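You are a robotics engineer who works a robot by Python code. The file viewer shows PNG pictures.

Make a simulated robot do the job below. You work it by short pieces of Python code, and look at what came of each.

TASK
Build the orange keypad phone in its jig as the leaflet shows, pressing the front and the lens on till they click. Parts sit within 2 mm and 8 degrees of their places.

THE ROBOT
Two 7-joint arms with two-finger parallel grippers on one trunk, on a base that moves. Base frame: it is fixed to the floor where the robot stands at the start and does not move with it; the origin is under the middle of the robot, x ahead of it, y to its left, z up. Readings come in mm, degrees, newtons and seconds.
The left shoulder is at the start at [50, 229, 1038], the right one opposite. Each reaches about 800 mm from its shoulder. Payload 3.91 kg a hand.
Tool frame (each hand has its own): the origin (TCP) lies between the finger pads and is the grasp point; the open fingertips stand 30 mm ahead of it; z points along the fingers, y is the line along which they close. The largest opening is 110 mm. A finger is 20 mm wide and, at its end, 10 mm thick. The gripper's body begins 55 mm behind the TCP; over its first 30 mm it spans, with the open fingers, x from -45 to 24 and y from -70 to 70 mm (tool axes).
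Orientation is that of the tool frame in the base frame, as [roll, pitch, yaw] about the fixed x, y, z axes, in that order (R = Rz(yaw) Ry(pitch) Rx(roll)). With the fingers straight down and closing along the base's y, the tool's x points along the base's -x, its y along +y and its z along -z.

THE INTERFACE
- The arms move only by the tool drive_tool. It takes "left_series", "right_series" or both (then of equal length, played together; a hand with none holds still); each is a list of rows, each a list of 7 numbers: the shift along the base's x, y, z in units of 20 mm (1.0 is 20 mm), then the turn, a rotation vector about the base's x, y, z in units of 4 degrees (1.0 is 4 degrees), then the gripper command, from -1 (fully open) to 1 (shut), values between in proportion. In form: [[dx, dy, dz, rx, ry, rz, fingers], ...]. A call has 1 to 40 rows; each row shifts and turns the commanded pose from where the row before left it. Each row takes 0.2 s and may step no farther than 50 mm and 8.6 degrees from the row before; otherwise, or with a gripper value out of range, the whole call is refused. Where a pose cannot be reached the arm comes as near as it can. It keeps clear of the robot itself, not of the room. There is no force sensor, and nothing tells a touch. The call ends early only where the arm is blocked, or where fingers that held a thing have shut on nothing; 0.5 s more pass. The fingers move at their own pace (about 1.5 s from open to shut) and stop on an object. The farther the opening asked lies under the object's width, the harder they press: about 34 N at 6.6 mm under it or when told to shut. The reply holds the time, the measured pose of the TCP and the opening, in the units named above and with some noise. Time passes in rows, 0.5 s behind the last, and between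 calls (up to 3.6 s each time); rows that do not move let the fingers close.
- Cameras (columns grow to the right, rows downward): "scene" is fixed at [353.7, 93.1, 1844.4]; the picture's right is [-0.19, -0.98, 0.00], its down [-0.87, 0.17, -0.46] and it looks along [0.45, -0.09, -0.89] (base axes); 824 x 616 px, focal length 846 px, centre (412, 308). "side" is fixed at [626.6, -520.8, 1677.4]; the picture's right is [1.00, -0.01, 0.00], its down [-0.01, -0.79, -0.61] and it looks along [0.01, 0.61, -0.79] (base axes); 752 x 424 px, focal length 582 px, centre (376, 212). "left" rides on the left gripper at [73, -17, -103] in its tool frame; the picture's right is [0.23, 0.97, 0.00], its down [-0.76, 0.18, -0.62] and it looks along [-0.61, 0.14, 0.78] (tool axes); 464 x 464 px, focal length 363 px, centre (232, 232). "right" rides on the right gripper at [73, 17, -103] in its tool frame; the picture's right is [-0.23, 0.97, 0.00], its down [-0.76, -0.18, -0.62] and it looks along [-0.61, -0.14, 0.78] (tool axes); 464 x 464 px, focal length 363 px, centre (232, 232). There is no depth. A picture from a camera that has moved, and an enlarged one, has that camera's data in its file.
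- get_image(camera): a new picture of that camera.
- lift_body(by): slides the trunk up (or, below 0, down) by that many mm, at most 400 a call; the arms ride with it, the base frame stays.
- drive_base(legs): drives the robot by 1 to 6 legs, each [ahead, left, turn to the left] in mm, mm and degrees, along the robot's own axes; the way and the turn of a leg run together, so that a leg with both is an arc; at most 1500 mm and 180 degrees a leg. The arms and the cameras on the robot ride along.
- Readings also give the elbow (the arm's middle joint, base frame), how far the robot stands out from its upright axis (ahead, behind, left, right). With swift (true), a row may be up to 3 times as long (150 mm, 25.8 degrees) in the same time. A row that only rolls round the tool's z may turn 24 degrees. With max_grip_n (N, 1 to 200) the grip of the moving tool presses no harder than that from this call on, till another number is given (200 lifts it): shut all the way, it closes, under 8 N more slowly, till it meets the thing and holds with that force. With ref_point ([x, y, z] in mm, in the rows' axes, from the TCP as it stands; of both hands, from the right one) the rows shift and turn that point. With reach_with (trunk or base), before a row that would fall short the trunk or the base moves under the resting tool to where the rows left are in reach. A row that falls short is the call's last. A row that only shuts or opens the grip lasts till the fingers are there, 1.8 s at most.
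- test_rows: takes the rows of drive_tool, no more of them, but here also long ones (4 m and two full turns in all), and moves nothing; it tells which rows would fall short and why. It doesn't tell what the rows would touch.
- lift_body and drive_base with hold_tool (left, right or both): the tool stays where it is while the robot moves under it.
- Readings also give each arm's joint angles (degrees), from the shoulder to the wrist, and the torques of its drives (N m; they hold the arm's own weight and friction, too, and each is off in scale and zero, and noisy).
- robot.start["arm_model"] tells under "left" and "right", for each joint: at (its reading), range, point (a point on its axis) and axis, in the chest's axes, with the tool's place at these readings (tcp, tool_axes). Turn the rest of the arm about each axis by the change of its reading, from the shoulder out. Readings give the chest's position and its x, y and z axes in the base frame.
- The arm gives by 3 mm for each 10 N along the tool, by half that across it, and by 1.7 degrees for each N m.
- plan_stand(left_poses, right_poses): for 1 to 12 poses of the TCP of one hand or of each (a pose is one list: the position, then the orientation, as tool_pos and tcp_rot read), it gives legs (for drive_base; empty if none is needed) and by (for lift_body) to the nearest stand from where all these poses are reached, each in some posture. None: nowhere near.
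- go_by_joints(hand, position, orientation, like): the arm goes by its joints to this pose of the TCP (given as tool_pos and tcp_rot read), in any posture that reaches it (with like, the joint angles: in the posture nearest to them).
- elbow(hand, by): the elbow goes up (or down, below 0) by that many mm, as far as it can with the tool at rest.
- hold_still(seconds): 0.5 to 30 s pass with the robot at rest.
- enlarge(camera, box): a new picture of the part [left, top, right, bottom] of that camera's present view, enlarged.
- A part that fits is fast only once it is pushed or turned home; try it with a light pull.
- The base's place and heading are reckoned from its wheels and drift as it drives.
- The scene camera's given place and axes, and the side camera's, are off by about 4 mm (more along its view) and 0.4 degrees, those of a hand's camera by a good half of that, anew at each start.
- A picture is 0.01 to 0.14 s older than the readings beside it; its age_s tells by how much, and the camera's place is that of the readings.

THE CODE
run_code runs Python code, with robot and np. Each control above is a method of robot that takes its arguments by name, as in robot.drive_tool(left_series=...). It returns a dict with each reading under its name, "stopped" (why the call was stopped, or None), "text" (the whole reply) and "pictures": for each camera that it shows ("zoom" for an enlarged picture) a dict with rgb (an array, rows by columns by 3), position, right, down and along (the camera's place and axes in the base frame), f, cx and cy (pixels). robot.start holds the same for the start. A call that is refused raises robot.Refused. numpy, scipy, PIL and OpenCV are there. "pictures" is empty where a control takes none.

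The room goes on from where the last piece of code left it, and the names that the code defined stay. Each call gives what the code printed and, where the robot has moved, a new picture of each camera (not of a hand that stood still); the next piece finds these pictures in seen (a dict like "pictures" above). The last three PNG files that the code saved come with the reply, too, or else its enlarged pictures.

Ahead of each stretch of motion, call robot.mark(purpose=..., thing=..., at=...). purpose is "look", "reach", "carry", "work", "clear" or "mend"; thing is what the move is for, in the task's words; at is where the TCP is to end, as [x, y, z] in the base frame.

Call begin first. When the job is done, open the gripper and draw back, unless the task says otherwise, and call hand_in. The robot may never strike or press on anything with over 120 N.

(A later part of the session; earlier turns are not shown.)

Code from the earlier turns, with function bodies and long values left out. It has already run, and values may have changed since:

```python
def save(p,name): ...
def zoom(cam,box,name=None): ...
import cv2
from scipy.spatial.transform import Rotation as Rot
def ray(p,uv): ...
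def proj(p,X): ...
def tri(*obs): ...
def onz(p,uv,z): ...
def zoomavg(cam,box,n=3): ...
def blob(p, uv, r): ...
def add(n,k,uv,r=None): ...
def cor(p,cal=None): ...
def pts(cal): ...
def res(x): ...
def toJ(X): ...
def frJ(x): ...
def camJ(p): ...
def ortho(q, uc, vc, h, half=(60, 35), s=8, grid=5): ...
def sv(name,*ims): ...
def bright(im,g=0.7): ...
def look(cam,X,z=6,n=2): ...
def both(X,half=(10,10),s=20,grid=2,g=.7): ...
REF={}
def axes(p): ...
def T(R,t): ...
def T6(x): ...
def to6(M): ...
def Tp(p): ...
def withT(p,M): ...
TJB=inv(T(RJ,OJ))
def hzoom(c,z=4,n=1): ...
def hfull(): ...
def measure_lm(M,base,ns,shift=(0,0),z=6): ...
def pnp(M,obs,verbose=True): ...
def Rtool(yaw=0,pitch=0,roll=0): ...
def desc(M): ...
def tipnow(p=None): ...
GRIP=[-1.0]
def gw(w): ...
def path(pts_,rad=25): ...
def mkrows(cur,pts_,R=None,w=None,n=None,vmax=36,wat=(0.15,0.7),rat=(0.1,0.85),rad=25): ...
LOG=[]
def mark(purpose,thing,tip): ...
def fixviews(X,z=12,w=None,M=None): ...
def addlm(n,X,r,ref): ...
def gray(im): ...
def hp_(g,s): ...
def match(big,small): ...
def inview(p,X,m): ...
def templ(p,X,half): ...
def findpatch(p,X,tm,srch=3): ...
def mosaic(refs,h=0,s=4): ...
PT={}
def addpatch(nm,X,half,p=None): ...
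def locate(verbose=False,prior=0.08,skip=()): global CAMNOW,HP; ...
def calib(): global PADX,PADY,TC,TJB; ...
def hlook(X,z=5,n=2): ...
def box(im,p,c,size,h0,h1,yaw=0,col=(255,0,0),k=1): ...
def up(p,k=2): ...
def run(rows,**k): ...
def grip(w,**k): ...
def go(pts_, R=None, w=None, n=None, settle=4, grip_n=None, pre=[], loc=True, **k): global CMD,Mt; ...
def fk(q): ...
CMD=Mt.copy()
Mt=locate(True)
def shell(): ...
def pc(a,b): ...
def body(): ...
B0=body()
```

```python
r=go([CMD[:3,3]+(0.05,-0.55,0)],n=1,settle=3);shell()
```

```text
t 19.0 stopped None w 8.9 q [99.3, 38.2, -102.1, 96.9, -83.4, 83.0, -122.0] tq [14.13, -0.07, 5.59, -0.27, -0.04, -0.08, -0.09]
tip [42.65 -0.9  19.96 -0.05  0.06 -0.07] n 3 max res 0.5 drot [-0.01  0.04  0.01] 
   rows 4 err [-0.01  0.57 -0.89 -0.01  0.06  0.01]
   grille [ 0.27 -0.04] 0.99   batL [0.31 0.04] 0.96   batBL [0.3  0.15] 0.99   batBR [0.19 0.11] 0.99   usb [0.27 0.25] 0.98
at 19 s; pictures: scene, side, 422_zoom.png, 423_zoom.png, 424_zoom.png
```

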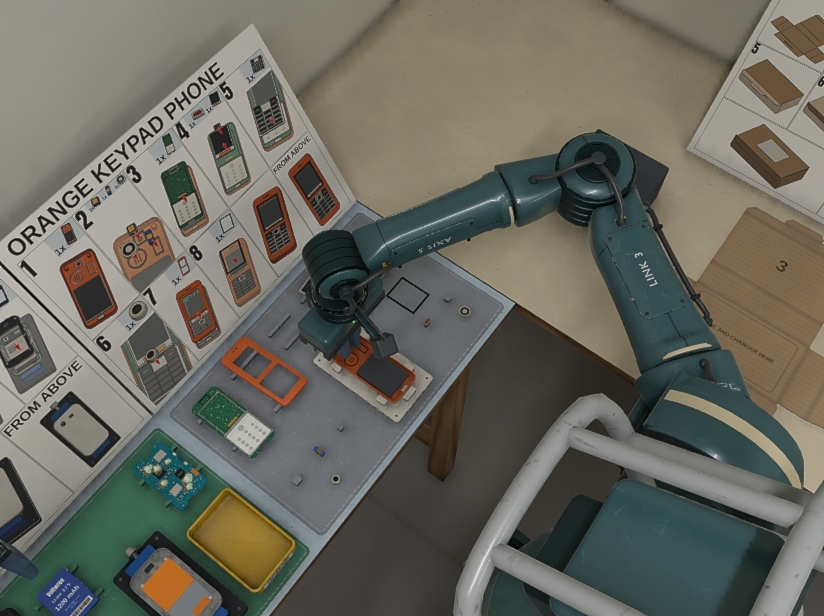

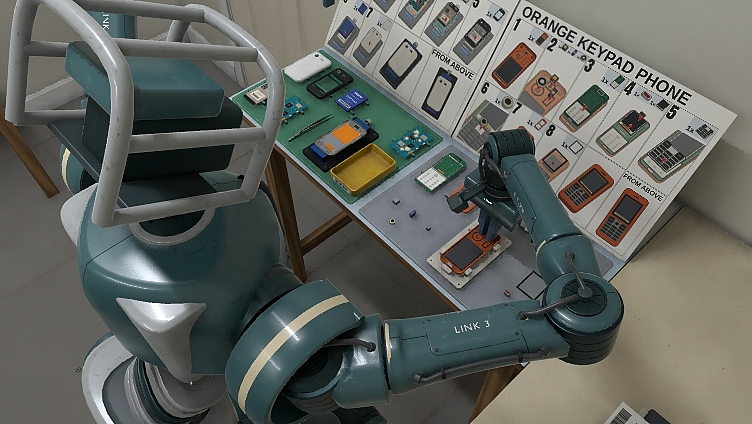

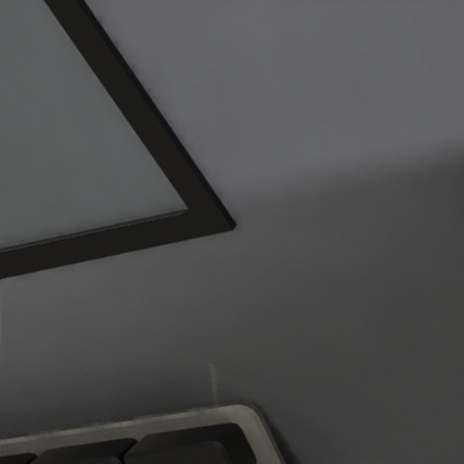

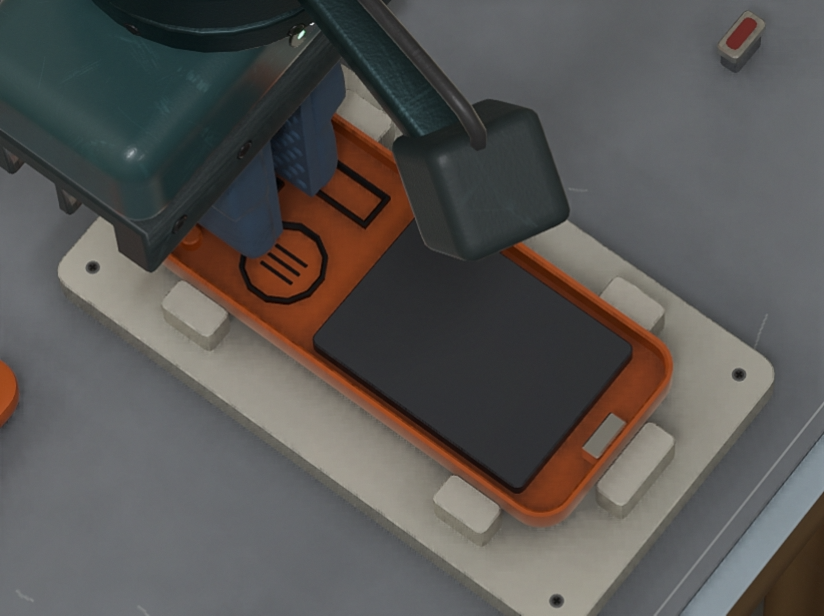

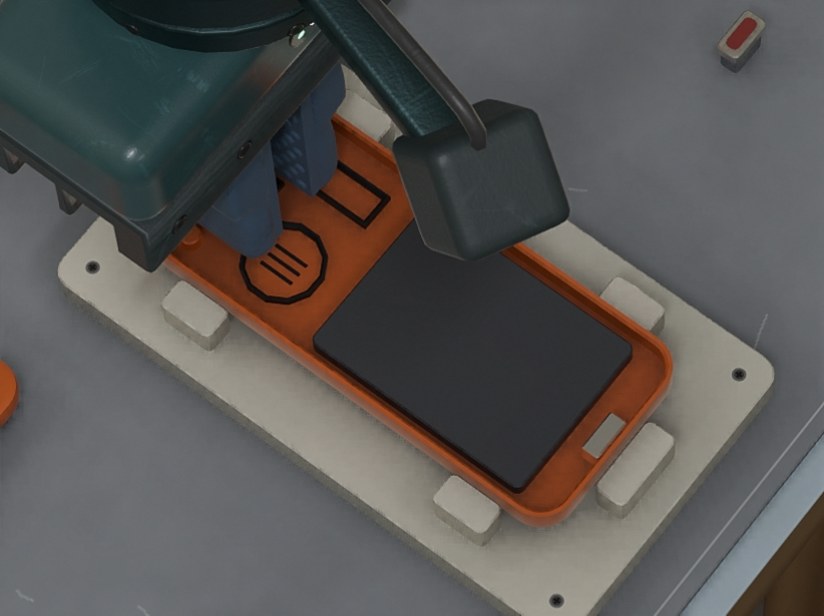

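```python
r=go([CMD[:3,3]+(0.15,0.68,0)],n=1,settle=4);shell()
```

```text
t 20.1 stopped None w 8.9 q [99.3, 38.0, -102.0, 96.7, -83.4, 83.0, -122.0] tq [13.76, -0.86, 5.59, -0.39, -0.03, -0.09, -0.07]
tip [43.42 -0.35 19.98 -0.1   0.01 -0.13] n 4 max res 2.9 drot [ 0.03  0.03 -0.01] 
   rows 5 err [ 0.61  0.44 -0.88 -0.06  0.   -0.04]
   grille [ 0.28 -0.04] 0.99   batL [0.33 0.05] 0.97   batBL [0.3  0.14] 0.99   batBR [0.19 0.12] 0.99   usb [0.27 0.25] 0.98
at 20 s; pictures: scene, side, 433_zoom.png, 434_zoom.png, 435_zoom.png
```

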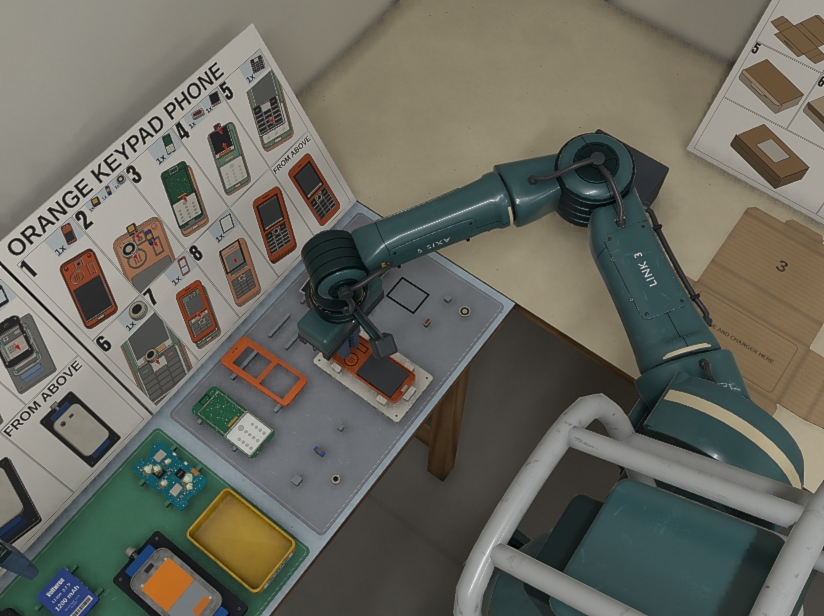

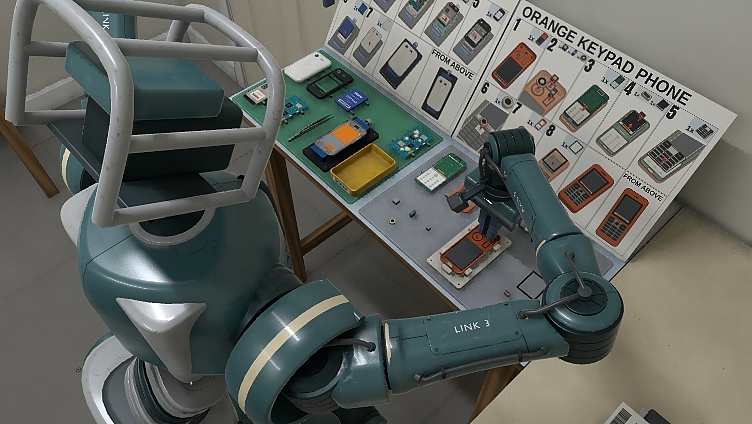

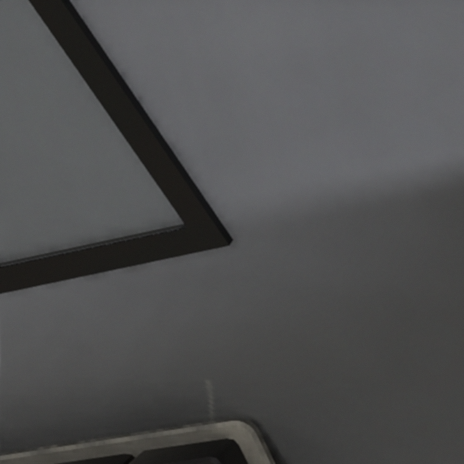

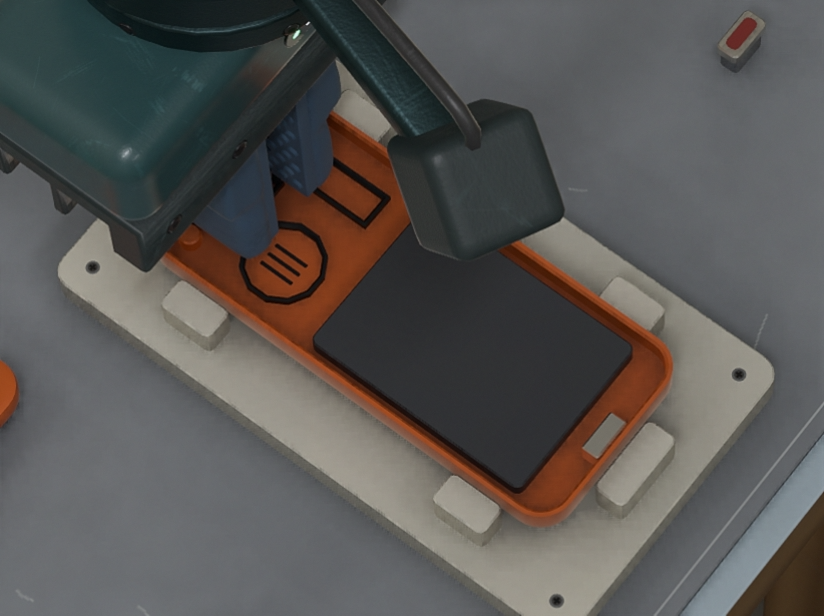

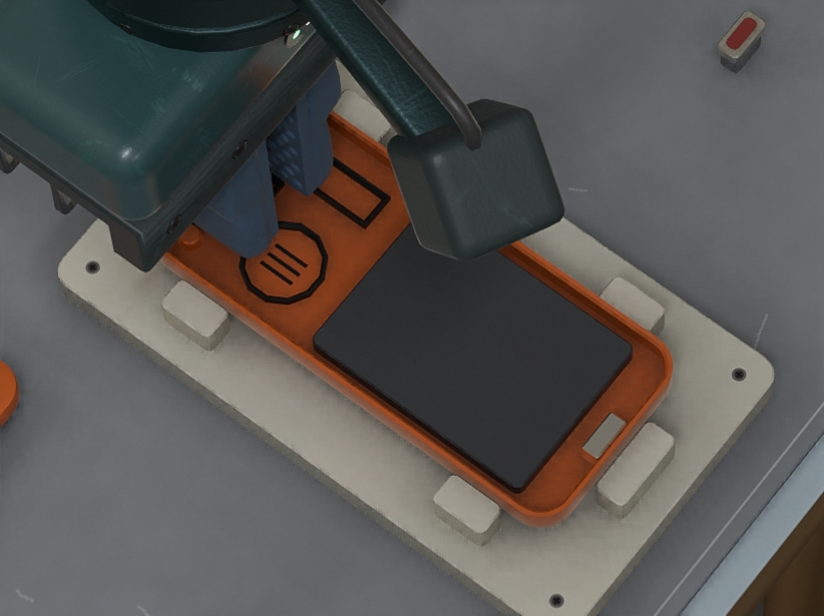

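```python
for k in ['lens_tl','lens_bl']:PT.pop(k)
RB=TJB[:3,:3].T
def tcpof(M):return (M@[0,0,-30,1])[:3]
CUM=np.array([42.29,-0.22,19.87+30]);RCMD=Rtool()
GL=[(np.array(c)+(0,0,30),np.array(a)+(0,0,30)) for c,a in [((-20.49,87.52,7.65),(-20.26,87.57,7.78)),((42.42,0.05,19.47),(42.94,-0.53,20.46)),((42.09,.25,20.87),(42.91,.48,20.98)),((42.09,-.35,19.87),(42.81,.39,19.96)),((42.14,-.9,19.87),(42.65,-.9,19.96)),((42.29,-.22,19.87),(43.42,-.35,19.98))]]
def run(rows,**k):
    global CUM,RCMD
    r=robot.drive_tool(right_series=[[float(v) for v in row] for row in rows],**k);GRIP[0]=rows[-1][6];LOG.append(r)
    for row in rows:
        CUM=CUM+RB.T@np.array(row[:3])*20;RCMD=Rot.from_rotvec(RB.T@np.radians(np.array(row[3:6])*4)).as_matrix()@RCMD
    print('t',r['t'],'rows',len(rows),'stopped',r['stopped'],'w',r['right_width'],'q',r['right_joint angles'],'tq',r['right_joint torques'])
    return r
def after(log=True):
    global Mt
    Mt=locate()
    if log:GL.append((CUM.copy(),tcpof(Mt)))
    print('   cumB',RB@CUM,'actB',RB@tcpof(Mt),'errJ',tcpof(Mt)-CUM)
def trim(d=(0,0,0),rot=(0,0,0),n=2,settle=3):
    run([list(RB@np.array(d,float)/20/n)+list(RB@np.array(rot,float)/4/n)+[GRIP[0]]]*n+[[0]*6+[GRIP[0]]]*settle);after()
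Mt=locate()
trim(rot=(0.3,0.9,0))
sv('a.png',bright(ortho(hlook((47,0,17),6),47,0,Mt[2,3]+3.15,(7,7),30,1)))
```

```text
tip [43.43 -0.39 19.91  0.01  0.03 -0.09] n 3 max res 0.4 drot [0.07 0.13 0.03] 
t 21.2 rows 5 stopped None w 8.9 q [99.0, 38.0, -101.8, 96.1, -82.7, 83.2, -122.7] tq [13.31, 0.84, 4.76, 0.15, -0.09, 0.28, -0.06]
tip [42.71 -0.17 19.7   0.39  0.76  0.01] n 3 max res 0.5 drot [-0.01  0.06 -0.07] 
   cumB [31.59 28.12 49.87] actB [32.31 28.56 49.69] errJ [ 0.82 -0.15 -0.18]
at 21 s; pictures: scene, side, a.png
```

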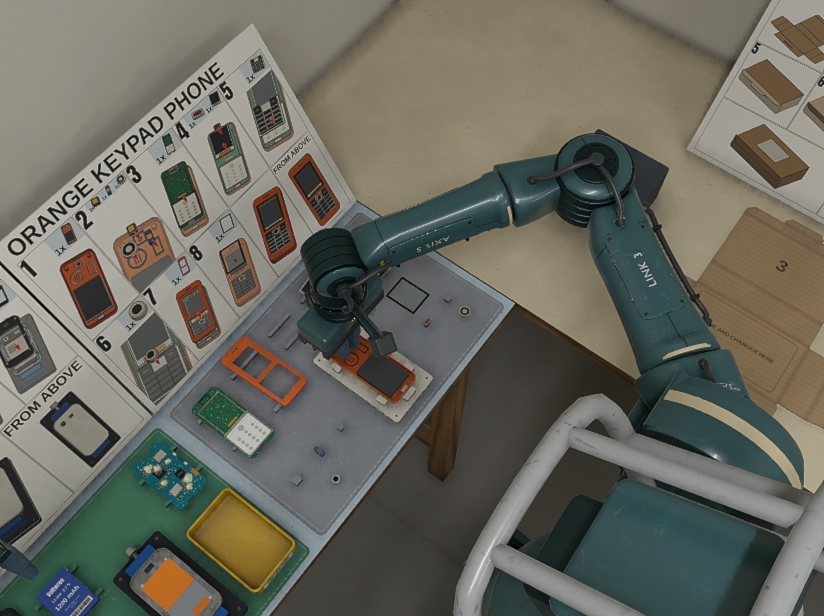

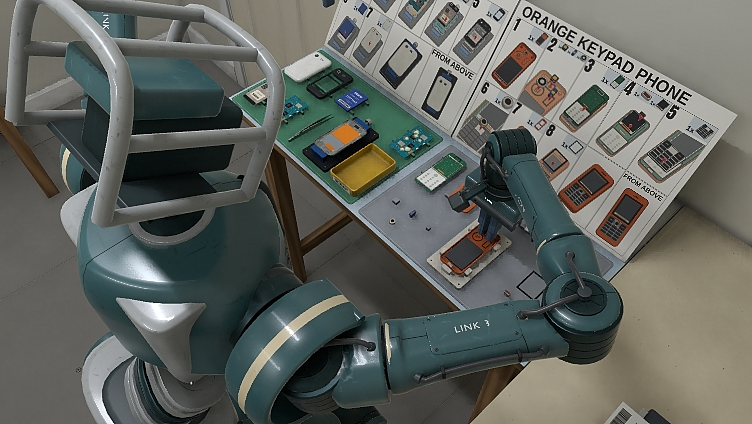

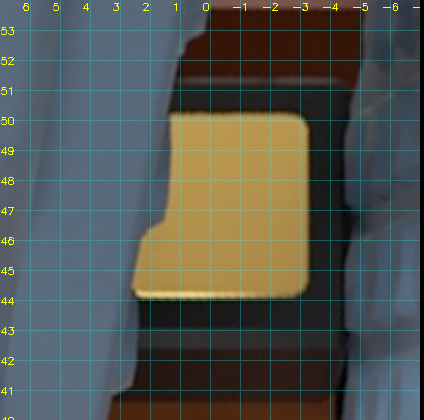

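```python
shell()
mark('clear','camera module',Mt[:3,3])
grip(15);after();shell()
a=hlook((47,0,17),5);ps,ims=fixviews((45,0,17));sv('a.png',up(a,1.3),bright(ortho(a,47,0,19,(8,8),30,1)),ims[1])
```

```text
grille [ 0.23 -0.18] 0.99   batL [ 0.33 -0.06] 0.96   batBL [0.3 0.2] 0.99   batBR [0.08 0.19] 0.99   usb [0.22 0.32] 0.97
t 21.8 rows 1 stopped None w 13.9 q [99.0, 38.0, -101.7, 96.2, -82.5, 83.0, -122.7] tq [13.66, 2.24, 4.09, -0.66, -0.48, 0.95, -0.04]
tip [42.55  2.23 20.1   0.75  0.75  0.16] n 3 max res 0.2 drot [-0.01 -0.   -0.09] 
   cumB [31.59 28.12 49.87] actB [30.71 30.09 50.09] errJ [0.66 2.06 0.22]
   grille [ 0.3 -0.3] 0.99   batL [ 0.43 -0.14] 0.95   batBL [0.39 0.24] 0.98   batBR [0.06 0.26] 0.99   usb [0.24 0.39] 0.97
at 22 s; pictures: scene, right, side, a.png
```

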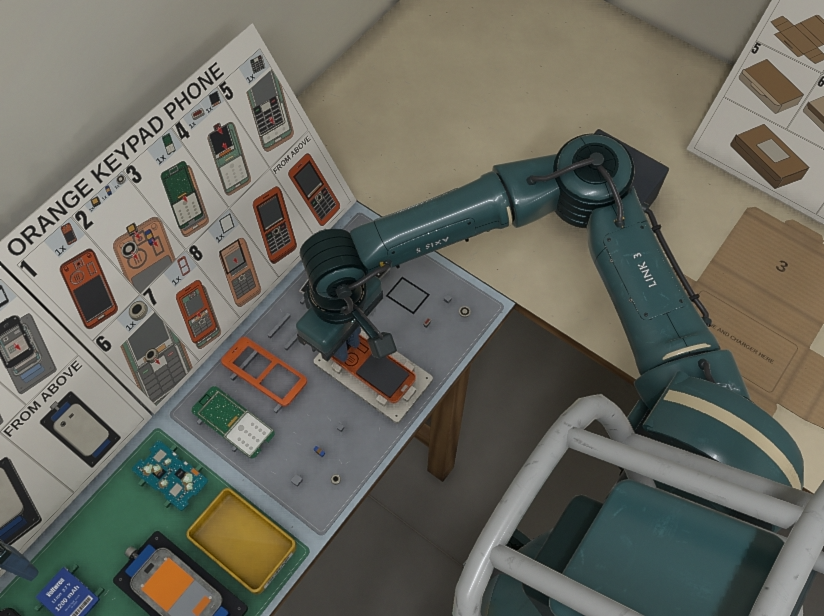

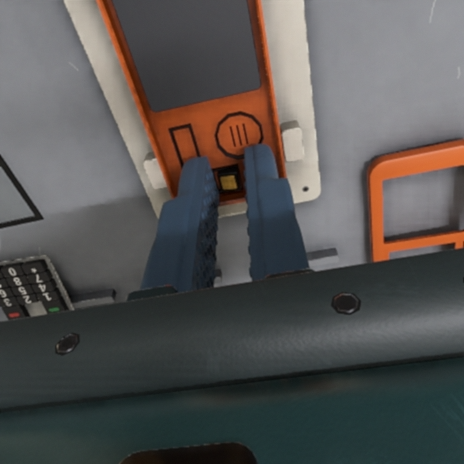

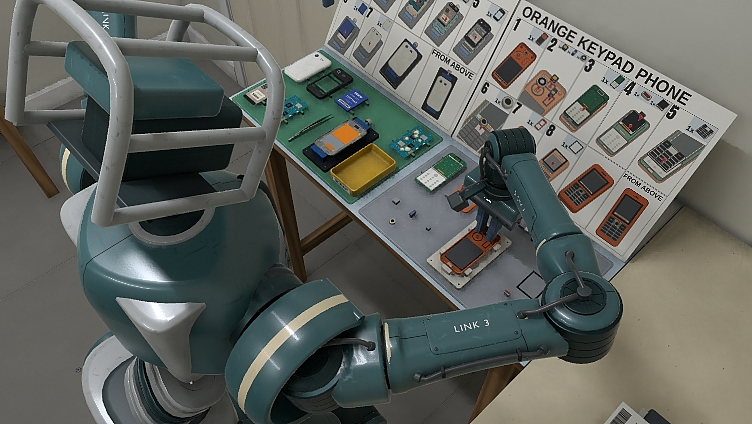

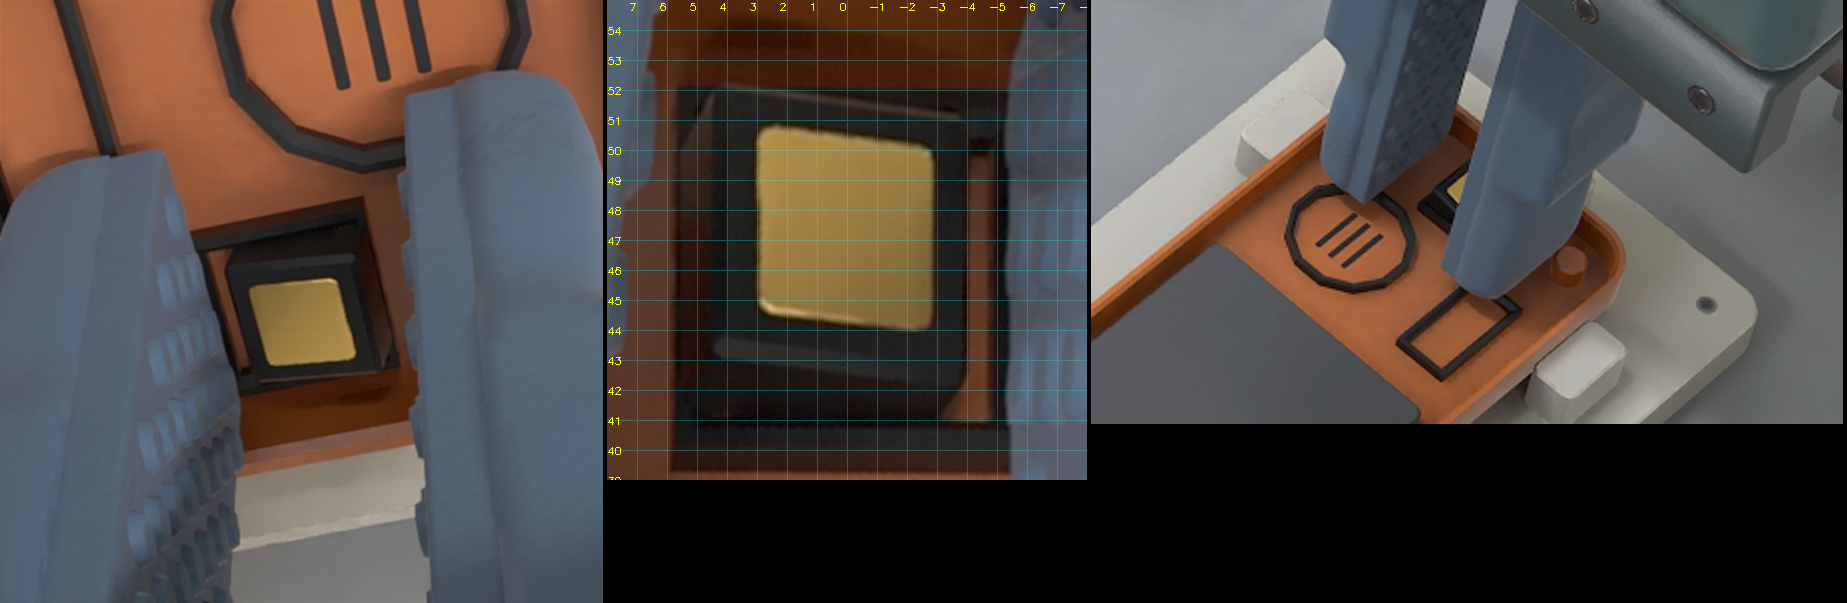

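```python
BIAS=np.array([0.75,0.15,0.1])
def go(pts_,R=None,w=None,n=None,settle=4,grip_n=None,pre=[],log=True,**k):
    R=RCMD if R is None else R
    off=R@[0,0,-30]-BIAS
    g0=GRIP[0]
    if pre:GRIP[0]=pre[-1][6]
    rows=pre+mkrows(T(RCMD,CUM),[np.array(p,float)+off for p in pts_],R,w,n,**k);GRIP[0]=g0
    rows+=[[0]*6+[rows[-1][6]]]*settle
    r=run(rows,**({'max_grip_n':grip_n} if grip_n else {}));after(log)
    print('   miss',Mt[:3,3]-pts_[-1]);return r
mark('mend','camera module',(36.1,-0.4,18))
r=go([(42.5,2.8,20.6),(36.1,1.0,21),(36.1,-0.4,20),(36.1,-0.4,17.95)],Rtool(pitch=0.9),n=7,rad=1,rat=(0.3,0.8));shell()
a=hlook((47,0,17),5);ps,ims=fixviews((45,0,17));sv('a.png',up(a,1.3),bright(ortho(a,47,0,19,(8,8),30,1)),ims[1])
```

```text
t 24.1 rows 11 stopped None w 14.5 q [99.0, 38.9, -101.9, 98.0, -83.0, 83.1, -121.7] tq [14.11, -1.02, 5.72, -0.03, 0.07, -0.08, -0.07]
tip [35.82 -1.02 18.43  0.45  0.78  0.05] n 4 max res 1.1 drot [ 0.02  0.15 -0.01] 
   cumB [27.   23.55 47.84] actB [27.78 23.3  48.42] errJ [ 0.41 -0.71  0.58]
   miss [-0.28 -0.62  0.48]
   batL [-0.07  0.05] 0.94   batBL [-0.07  0.33] 0.98   batBR [-0.32  0.31] 0.98   usb [-0.21  0.47] 0.97
at 24 s; pictures: scene, right, side, a.png
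```

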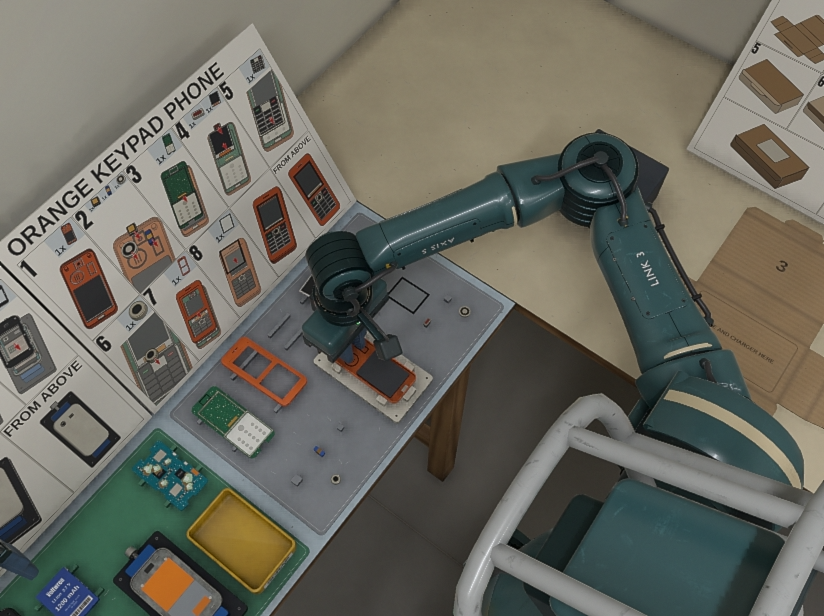

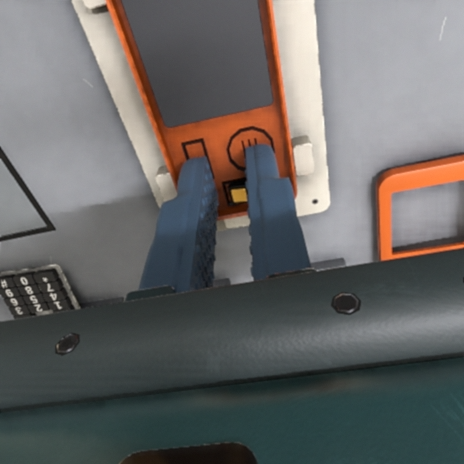

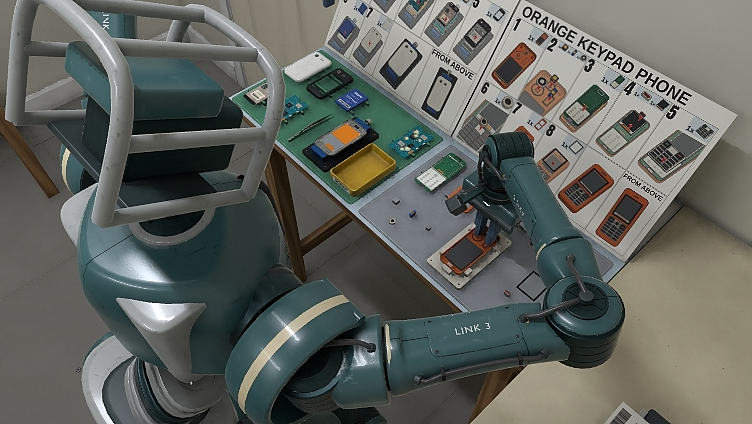

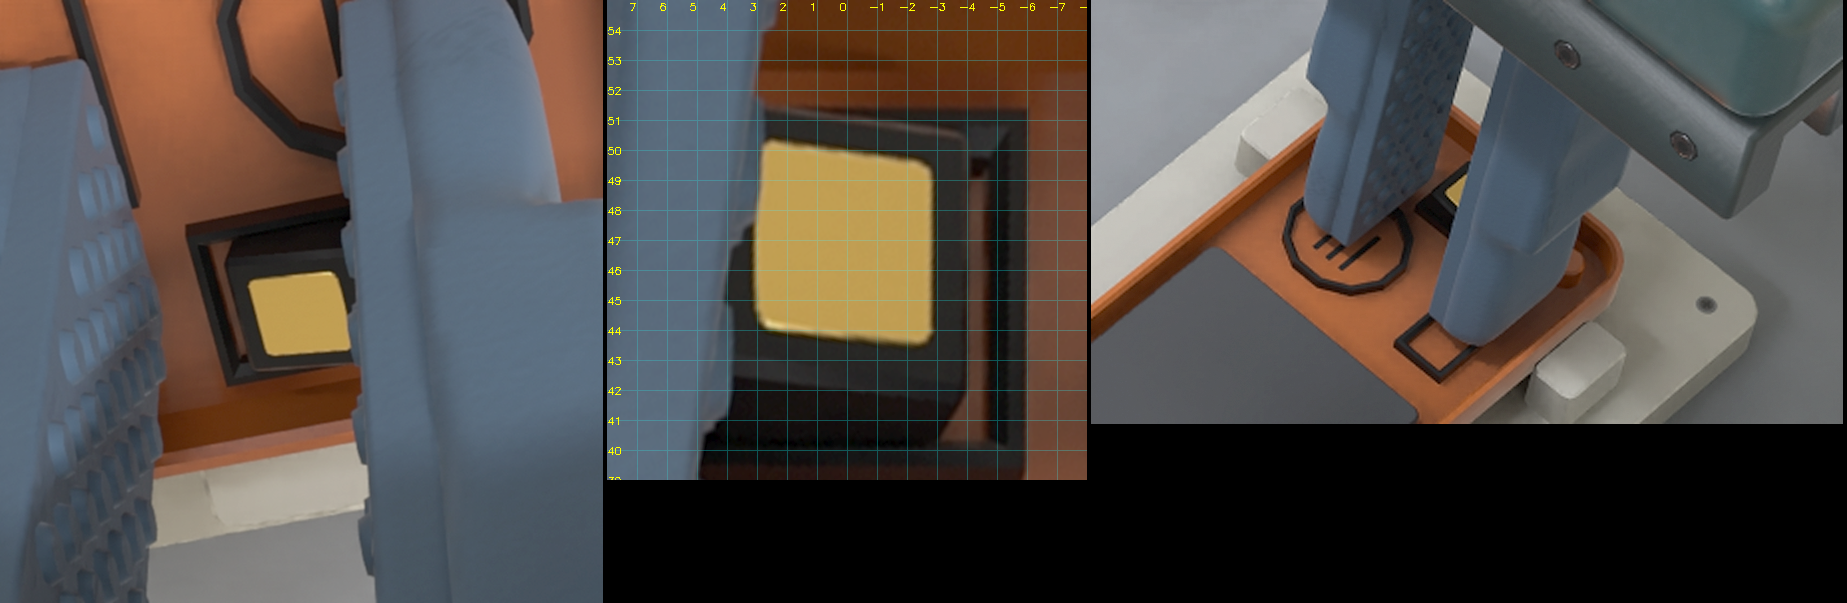

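```python
grip(10.3);after()
a=hlook((47,0,17),5);ps,ims=fixviews((45,0,17));sv('a.png',up(a,1.3),bright(ortho(a,47,0,19,(8,8),30,1)),ims[1])
```

```text
t 24.8 rows 1 stopped None w 10.4 q [99.1, 38.8, -102.0, 98.1, -83.4, 83.2, -121.5] tq [14.13, 0.1, 5.22, -0.07, -0.02, -0.07, -0.04]
tip [36.39 -1.66 18.33  0.05  0.5   0.05] n 3 max res 0.2 drot [ 0.    0.04 -0.05] 
   cumB [27.   23.55 47.84] actB [28.38 23.26 48.32] errJ [ 0.83 -1.13  0.48]
at 25 s; pictures: scene, right, side, a.png
```

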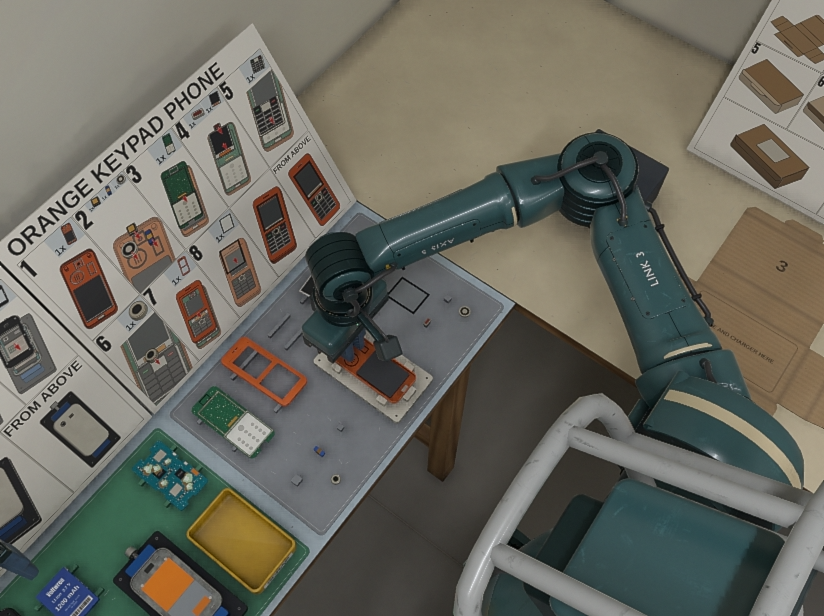

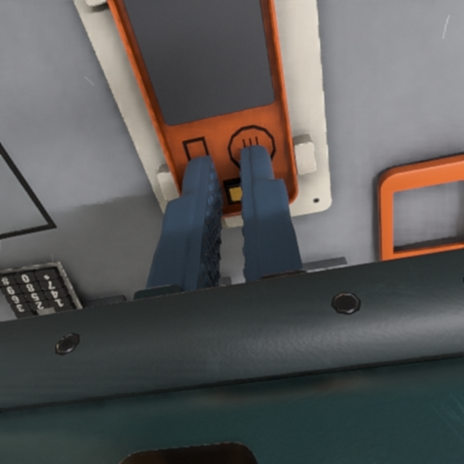

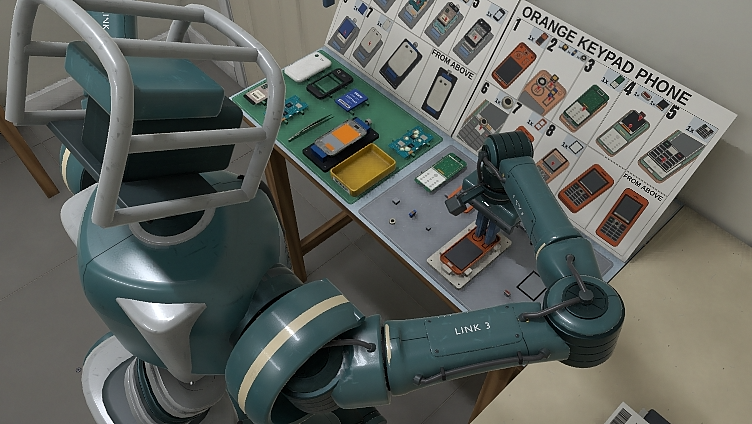

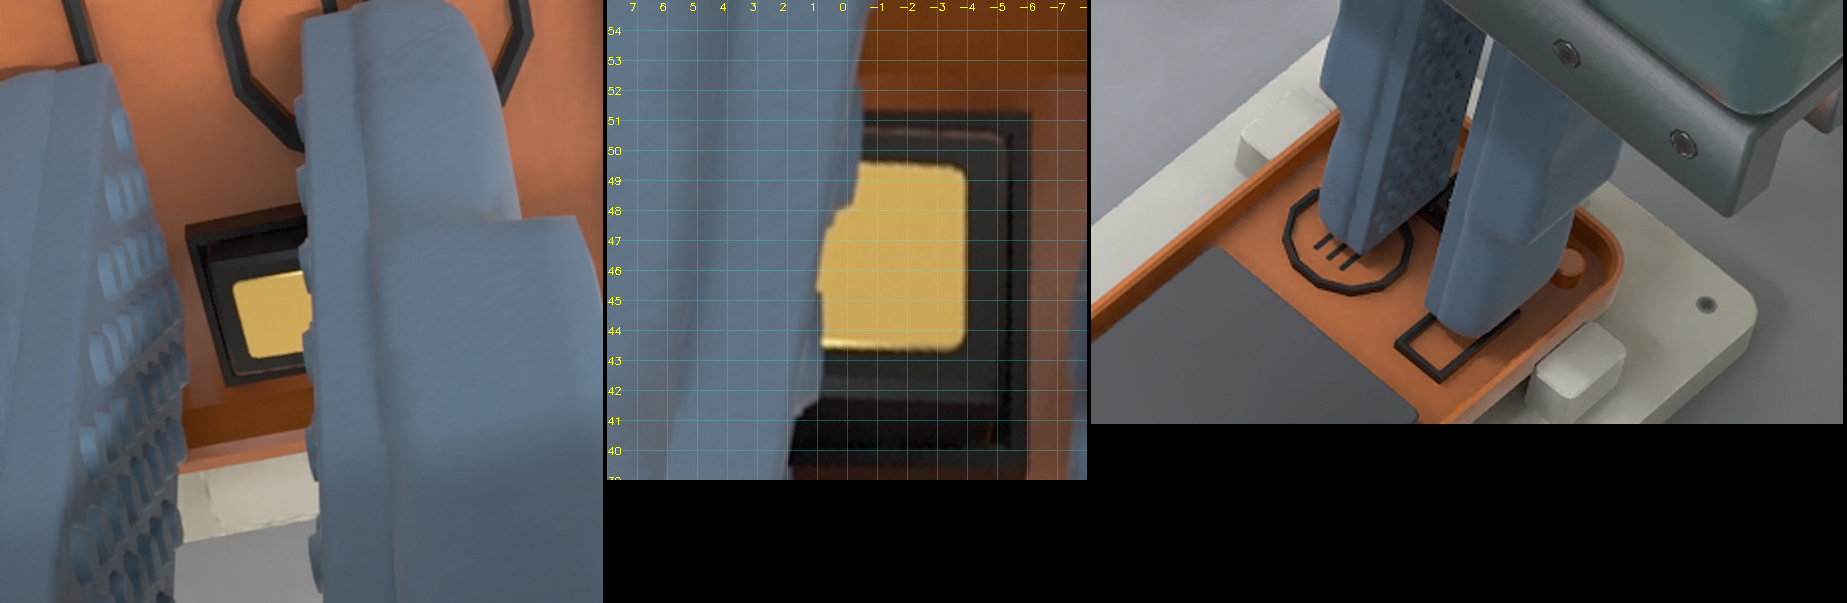

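```python
BIAS=np.array([0.5,-0.1,0.3])
mark('reach','vibrator',(-16,130,9))
c=CUM+BIAS-(0,0,30)
pp=[c+(-0.3,0.9,1.5),c+(-0.3,0.9,30),(-16,129.95,48),(-16,129.95,9.1)]
rows=mkrows(T(RCMD,CUM),[np.array(p)+(0,0,30)-BIAS for p in pp],Rtool(yaw=-90),w=24,n=20,rat=(0.08,0.93),rad=22,wat=(.3,.7))
print(np.abs(np.array(rows)[:,5]).max()*4)
```

```text
8.281626209353597
at 25 s; pictures: none, as the robot has not moved
```

```python
pp=[c+(-0.3,0.9,0),c+(-0.3,0.9,30),(-16,129.95,48),(-16,129.95,9.1)]
r=go(pp,Rtool(yaw=-90),w=24,n=20,rat=(0.08,0.93),rad=22,wat=(.3,.7),settle=2)
run([[0]*6+[GRIP[0]]]*2);after()
shell()
sv('a.png',*both((47,0,19),(9,9),25,1))
a=hlook((-16,130,9),4);sv('b.png',up(a,1.5))
```

```text
t 29.3 rows 22 stopped None w 23.8 q [102.5, 19.8, -106.1, 100.6, -80.1, 76.6, -11.7] tq [14.0, 1.0, 5.73, -0.22, -0.04, -0.12, -0.1]
tip [-16.57 128.91   8.61  -0.31  -0.12 -89.99] n 7 max res 0.7 drot [ 0.07 -0.04 -0.01] 
   cumB [-99.23  85.67  38.79] actB [-98.43  84.93  38.6 ] errJ [ 0.09 -1.08 -0.19]
   miss [-0.57 -1.04 -0.49]
t 29.8 rows 2 stopped None w 23.8 q [102.5, 19.8, -106.1, 100.6, -80.1, 76.6, -11.7] tq [13.98, 0.78, 5.23, -0.72, -0.02, -0.12, -0.04]
tip [-16.51 128.89   8.76  -0.29  -0.11 -89.98] n 7 max res 0.7 drot [ 0.07 -0.03 -0.01] 
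   cumB [-99.23  85.67  38.79] actB [-98.38  84.95  38.75] errJ [ 0.14 -1.1  -0.04]
   batBL [-0.05  0.3 ] 0.99   batBR [-0.29  0.28] 0.98   usb [-0.16  0.29] 0.97
at 30 s; pictures: scene, right, side, a.png, b.png
```

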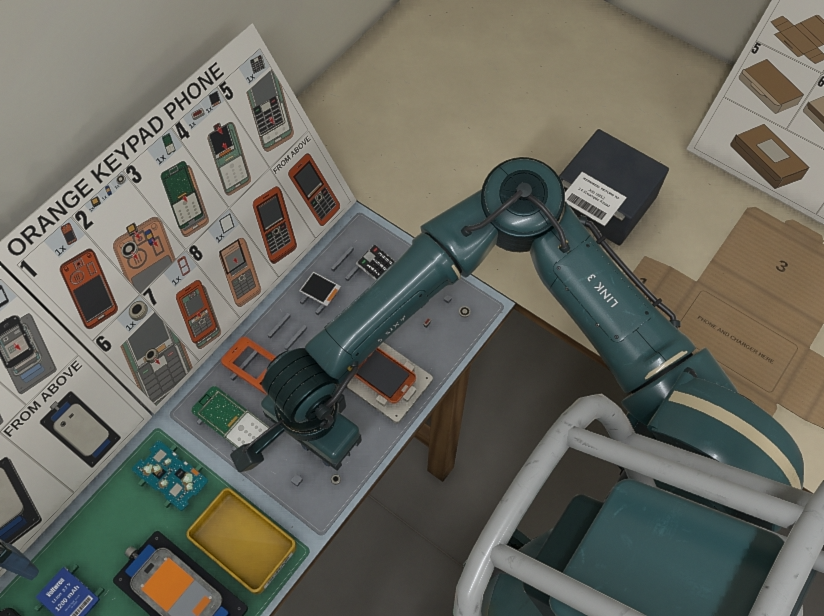

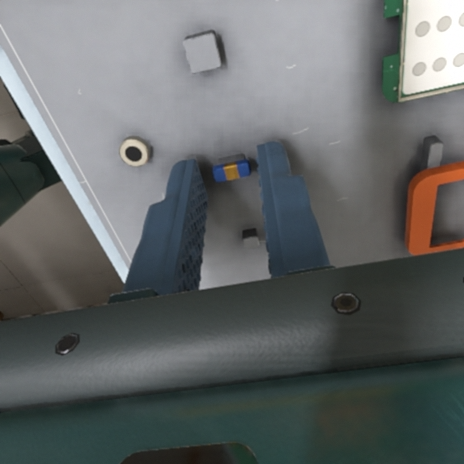

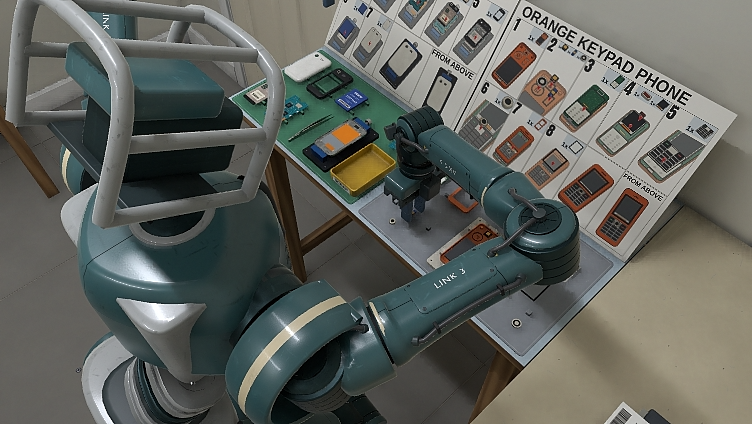

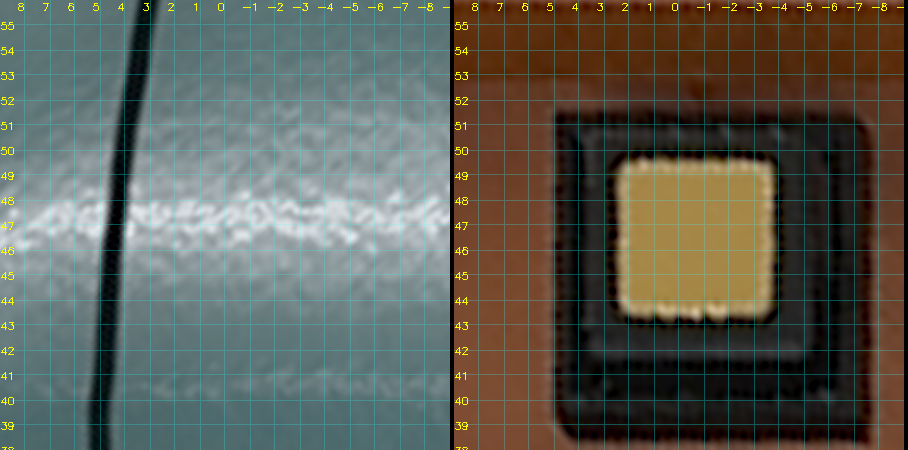

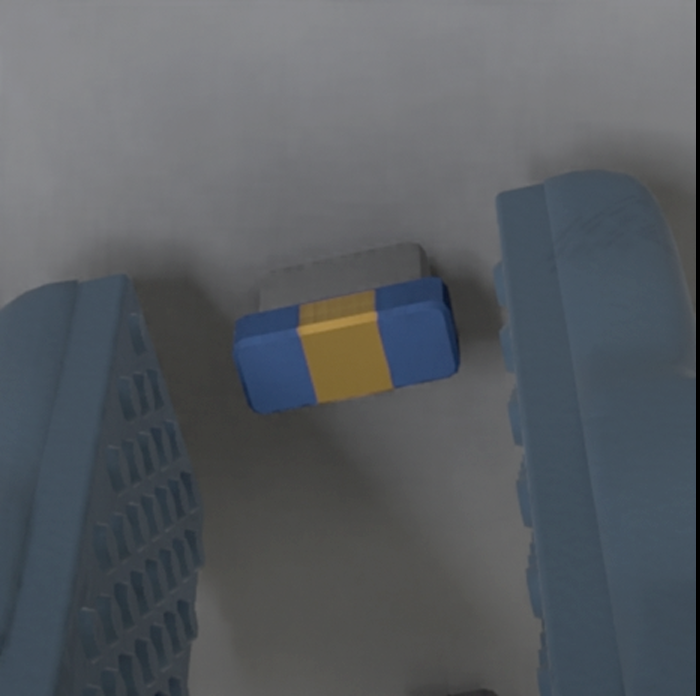

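```python
trim((0.5,4,0.1),settle=2)
if abs(Mt[0,3]+16)<0.9 and 8.3<Mt[2,3]<9.2:
    grip(0);after()
    a=hlook((-16,130,9),5);sv('b.png',box(up(a,1.5),a,(Mt[0,3],129.95),(15,6),6.5,10.3,k=1.5),bright(ortho(a,-16,130,10.25,(10,8),30,1)))
```

```text
t 30.7 rows 4 stopped None w 23.8 q [102.4, 19.1, -106.0, 100.1, -80.0, 76.6, -11.4] tq [13.73, 0.92, 5.43, -0.16, -0.03, -0.09, -0.11]
tip [-16.71 133.29   8.8   -0.29  -0.1  -89.96] n 7 max res 1.2 drot [ 0.04  0.03 -0.08] 
   cumB [-101.53   88.98   38.89] actB [-101.48   88.08   38.79] errJ [-0.56 -0.71 -0.1 ]
t 31.7 rows 1 stopped None w 14.8 q [102.4, 19.1, -106.0, 100.1, -80.0, 76.6, -11.5] tq [13.94, 0.45, 5.46, -0.35, -0.05, -0.09, -0.05]
tip [-16.68 133.21   8.76  -0.3   -0.09 -89.97] n 7 max res 0.6 drot [ 0.04  0.01 -0.08] 
   cumB [-101.53   88.98   38.89] actB [-101.39   88.04   38.75] errJ [-0.52 -0.79 -0.14]
at 32 s; pictures: scene, right, side, b.png
```

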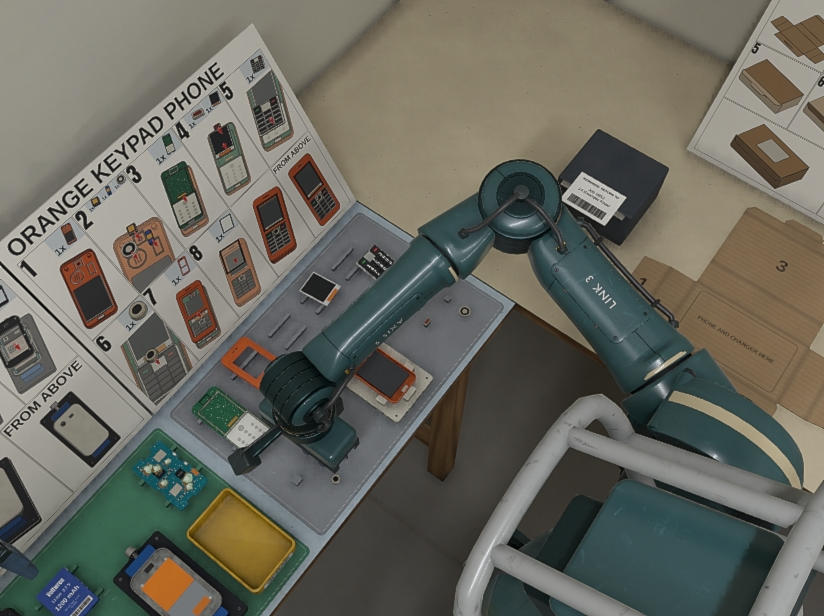

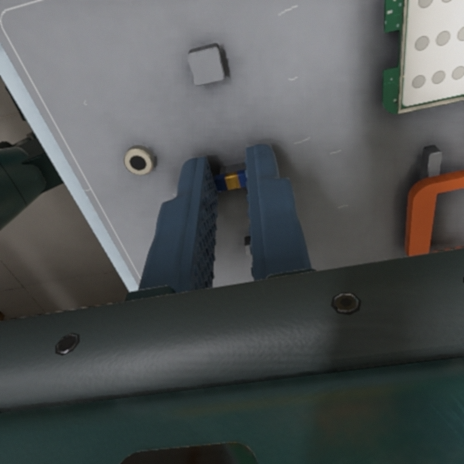

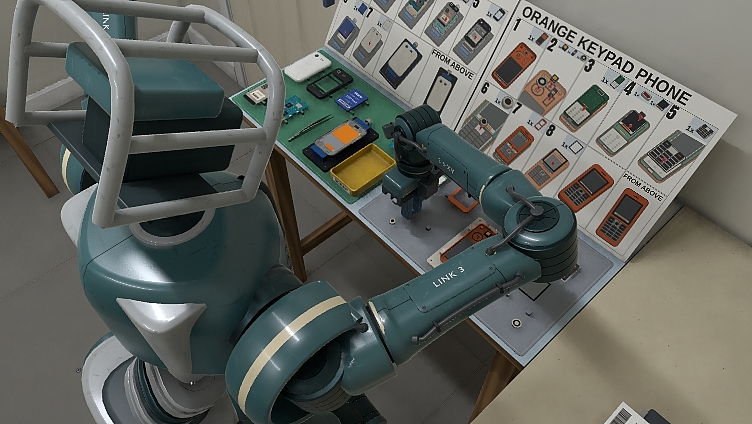

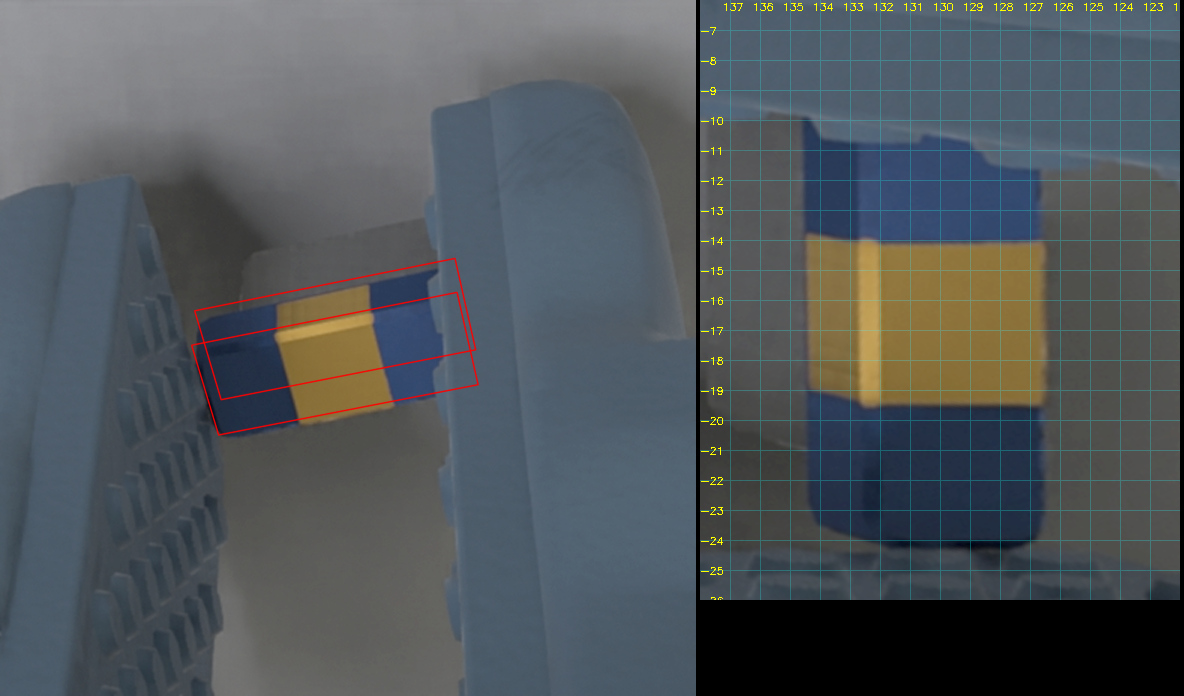

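```python
p=camJ(look('side',(-16,130,9),z=8))
sv('a.png',bright(ortho(p,-16,130,10.25,(10,8),30,1)),bright(ortho(REF['cam'][1],-16,130,10.25,(10,8),30,1)),bright(ortho(REF['cam'][0],-16,130,10.25,(10,8),30,1)))
p=camJ(look('side',(29,0,16)))
sv('b.png',bright(ortho(p,29,0,16.4,(13,21),20,1)),bright(ortho(REF['jig'][1],29,0,16.4,(13,21),20,1)))
```

```text
at 32 s; pictures: a.png, b.png
```

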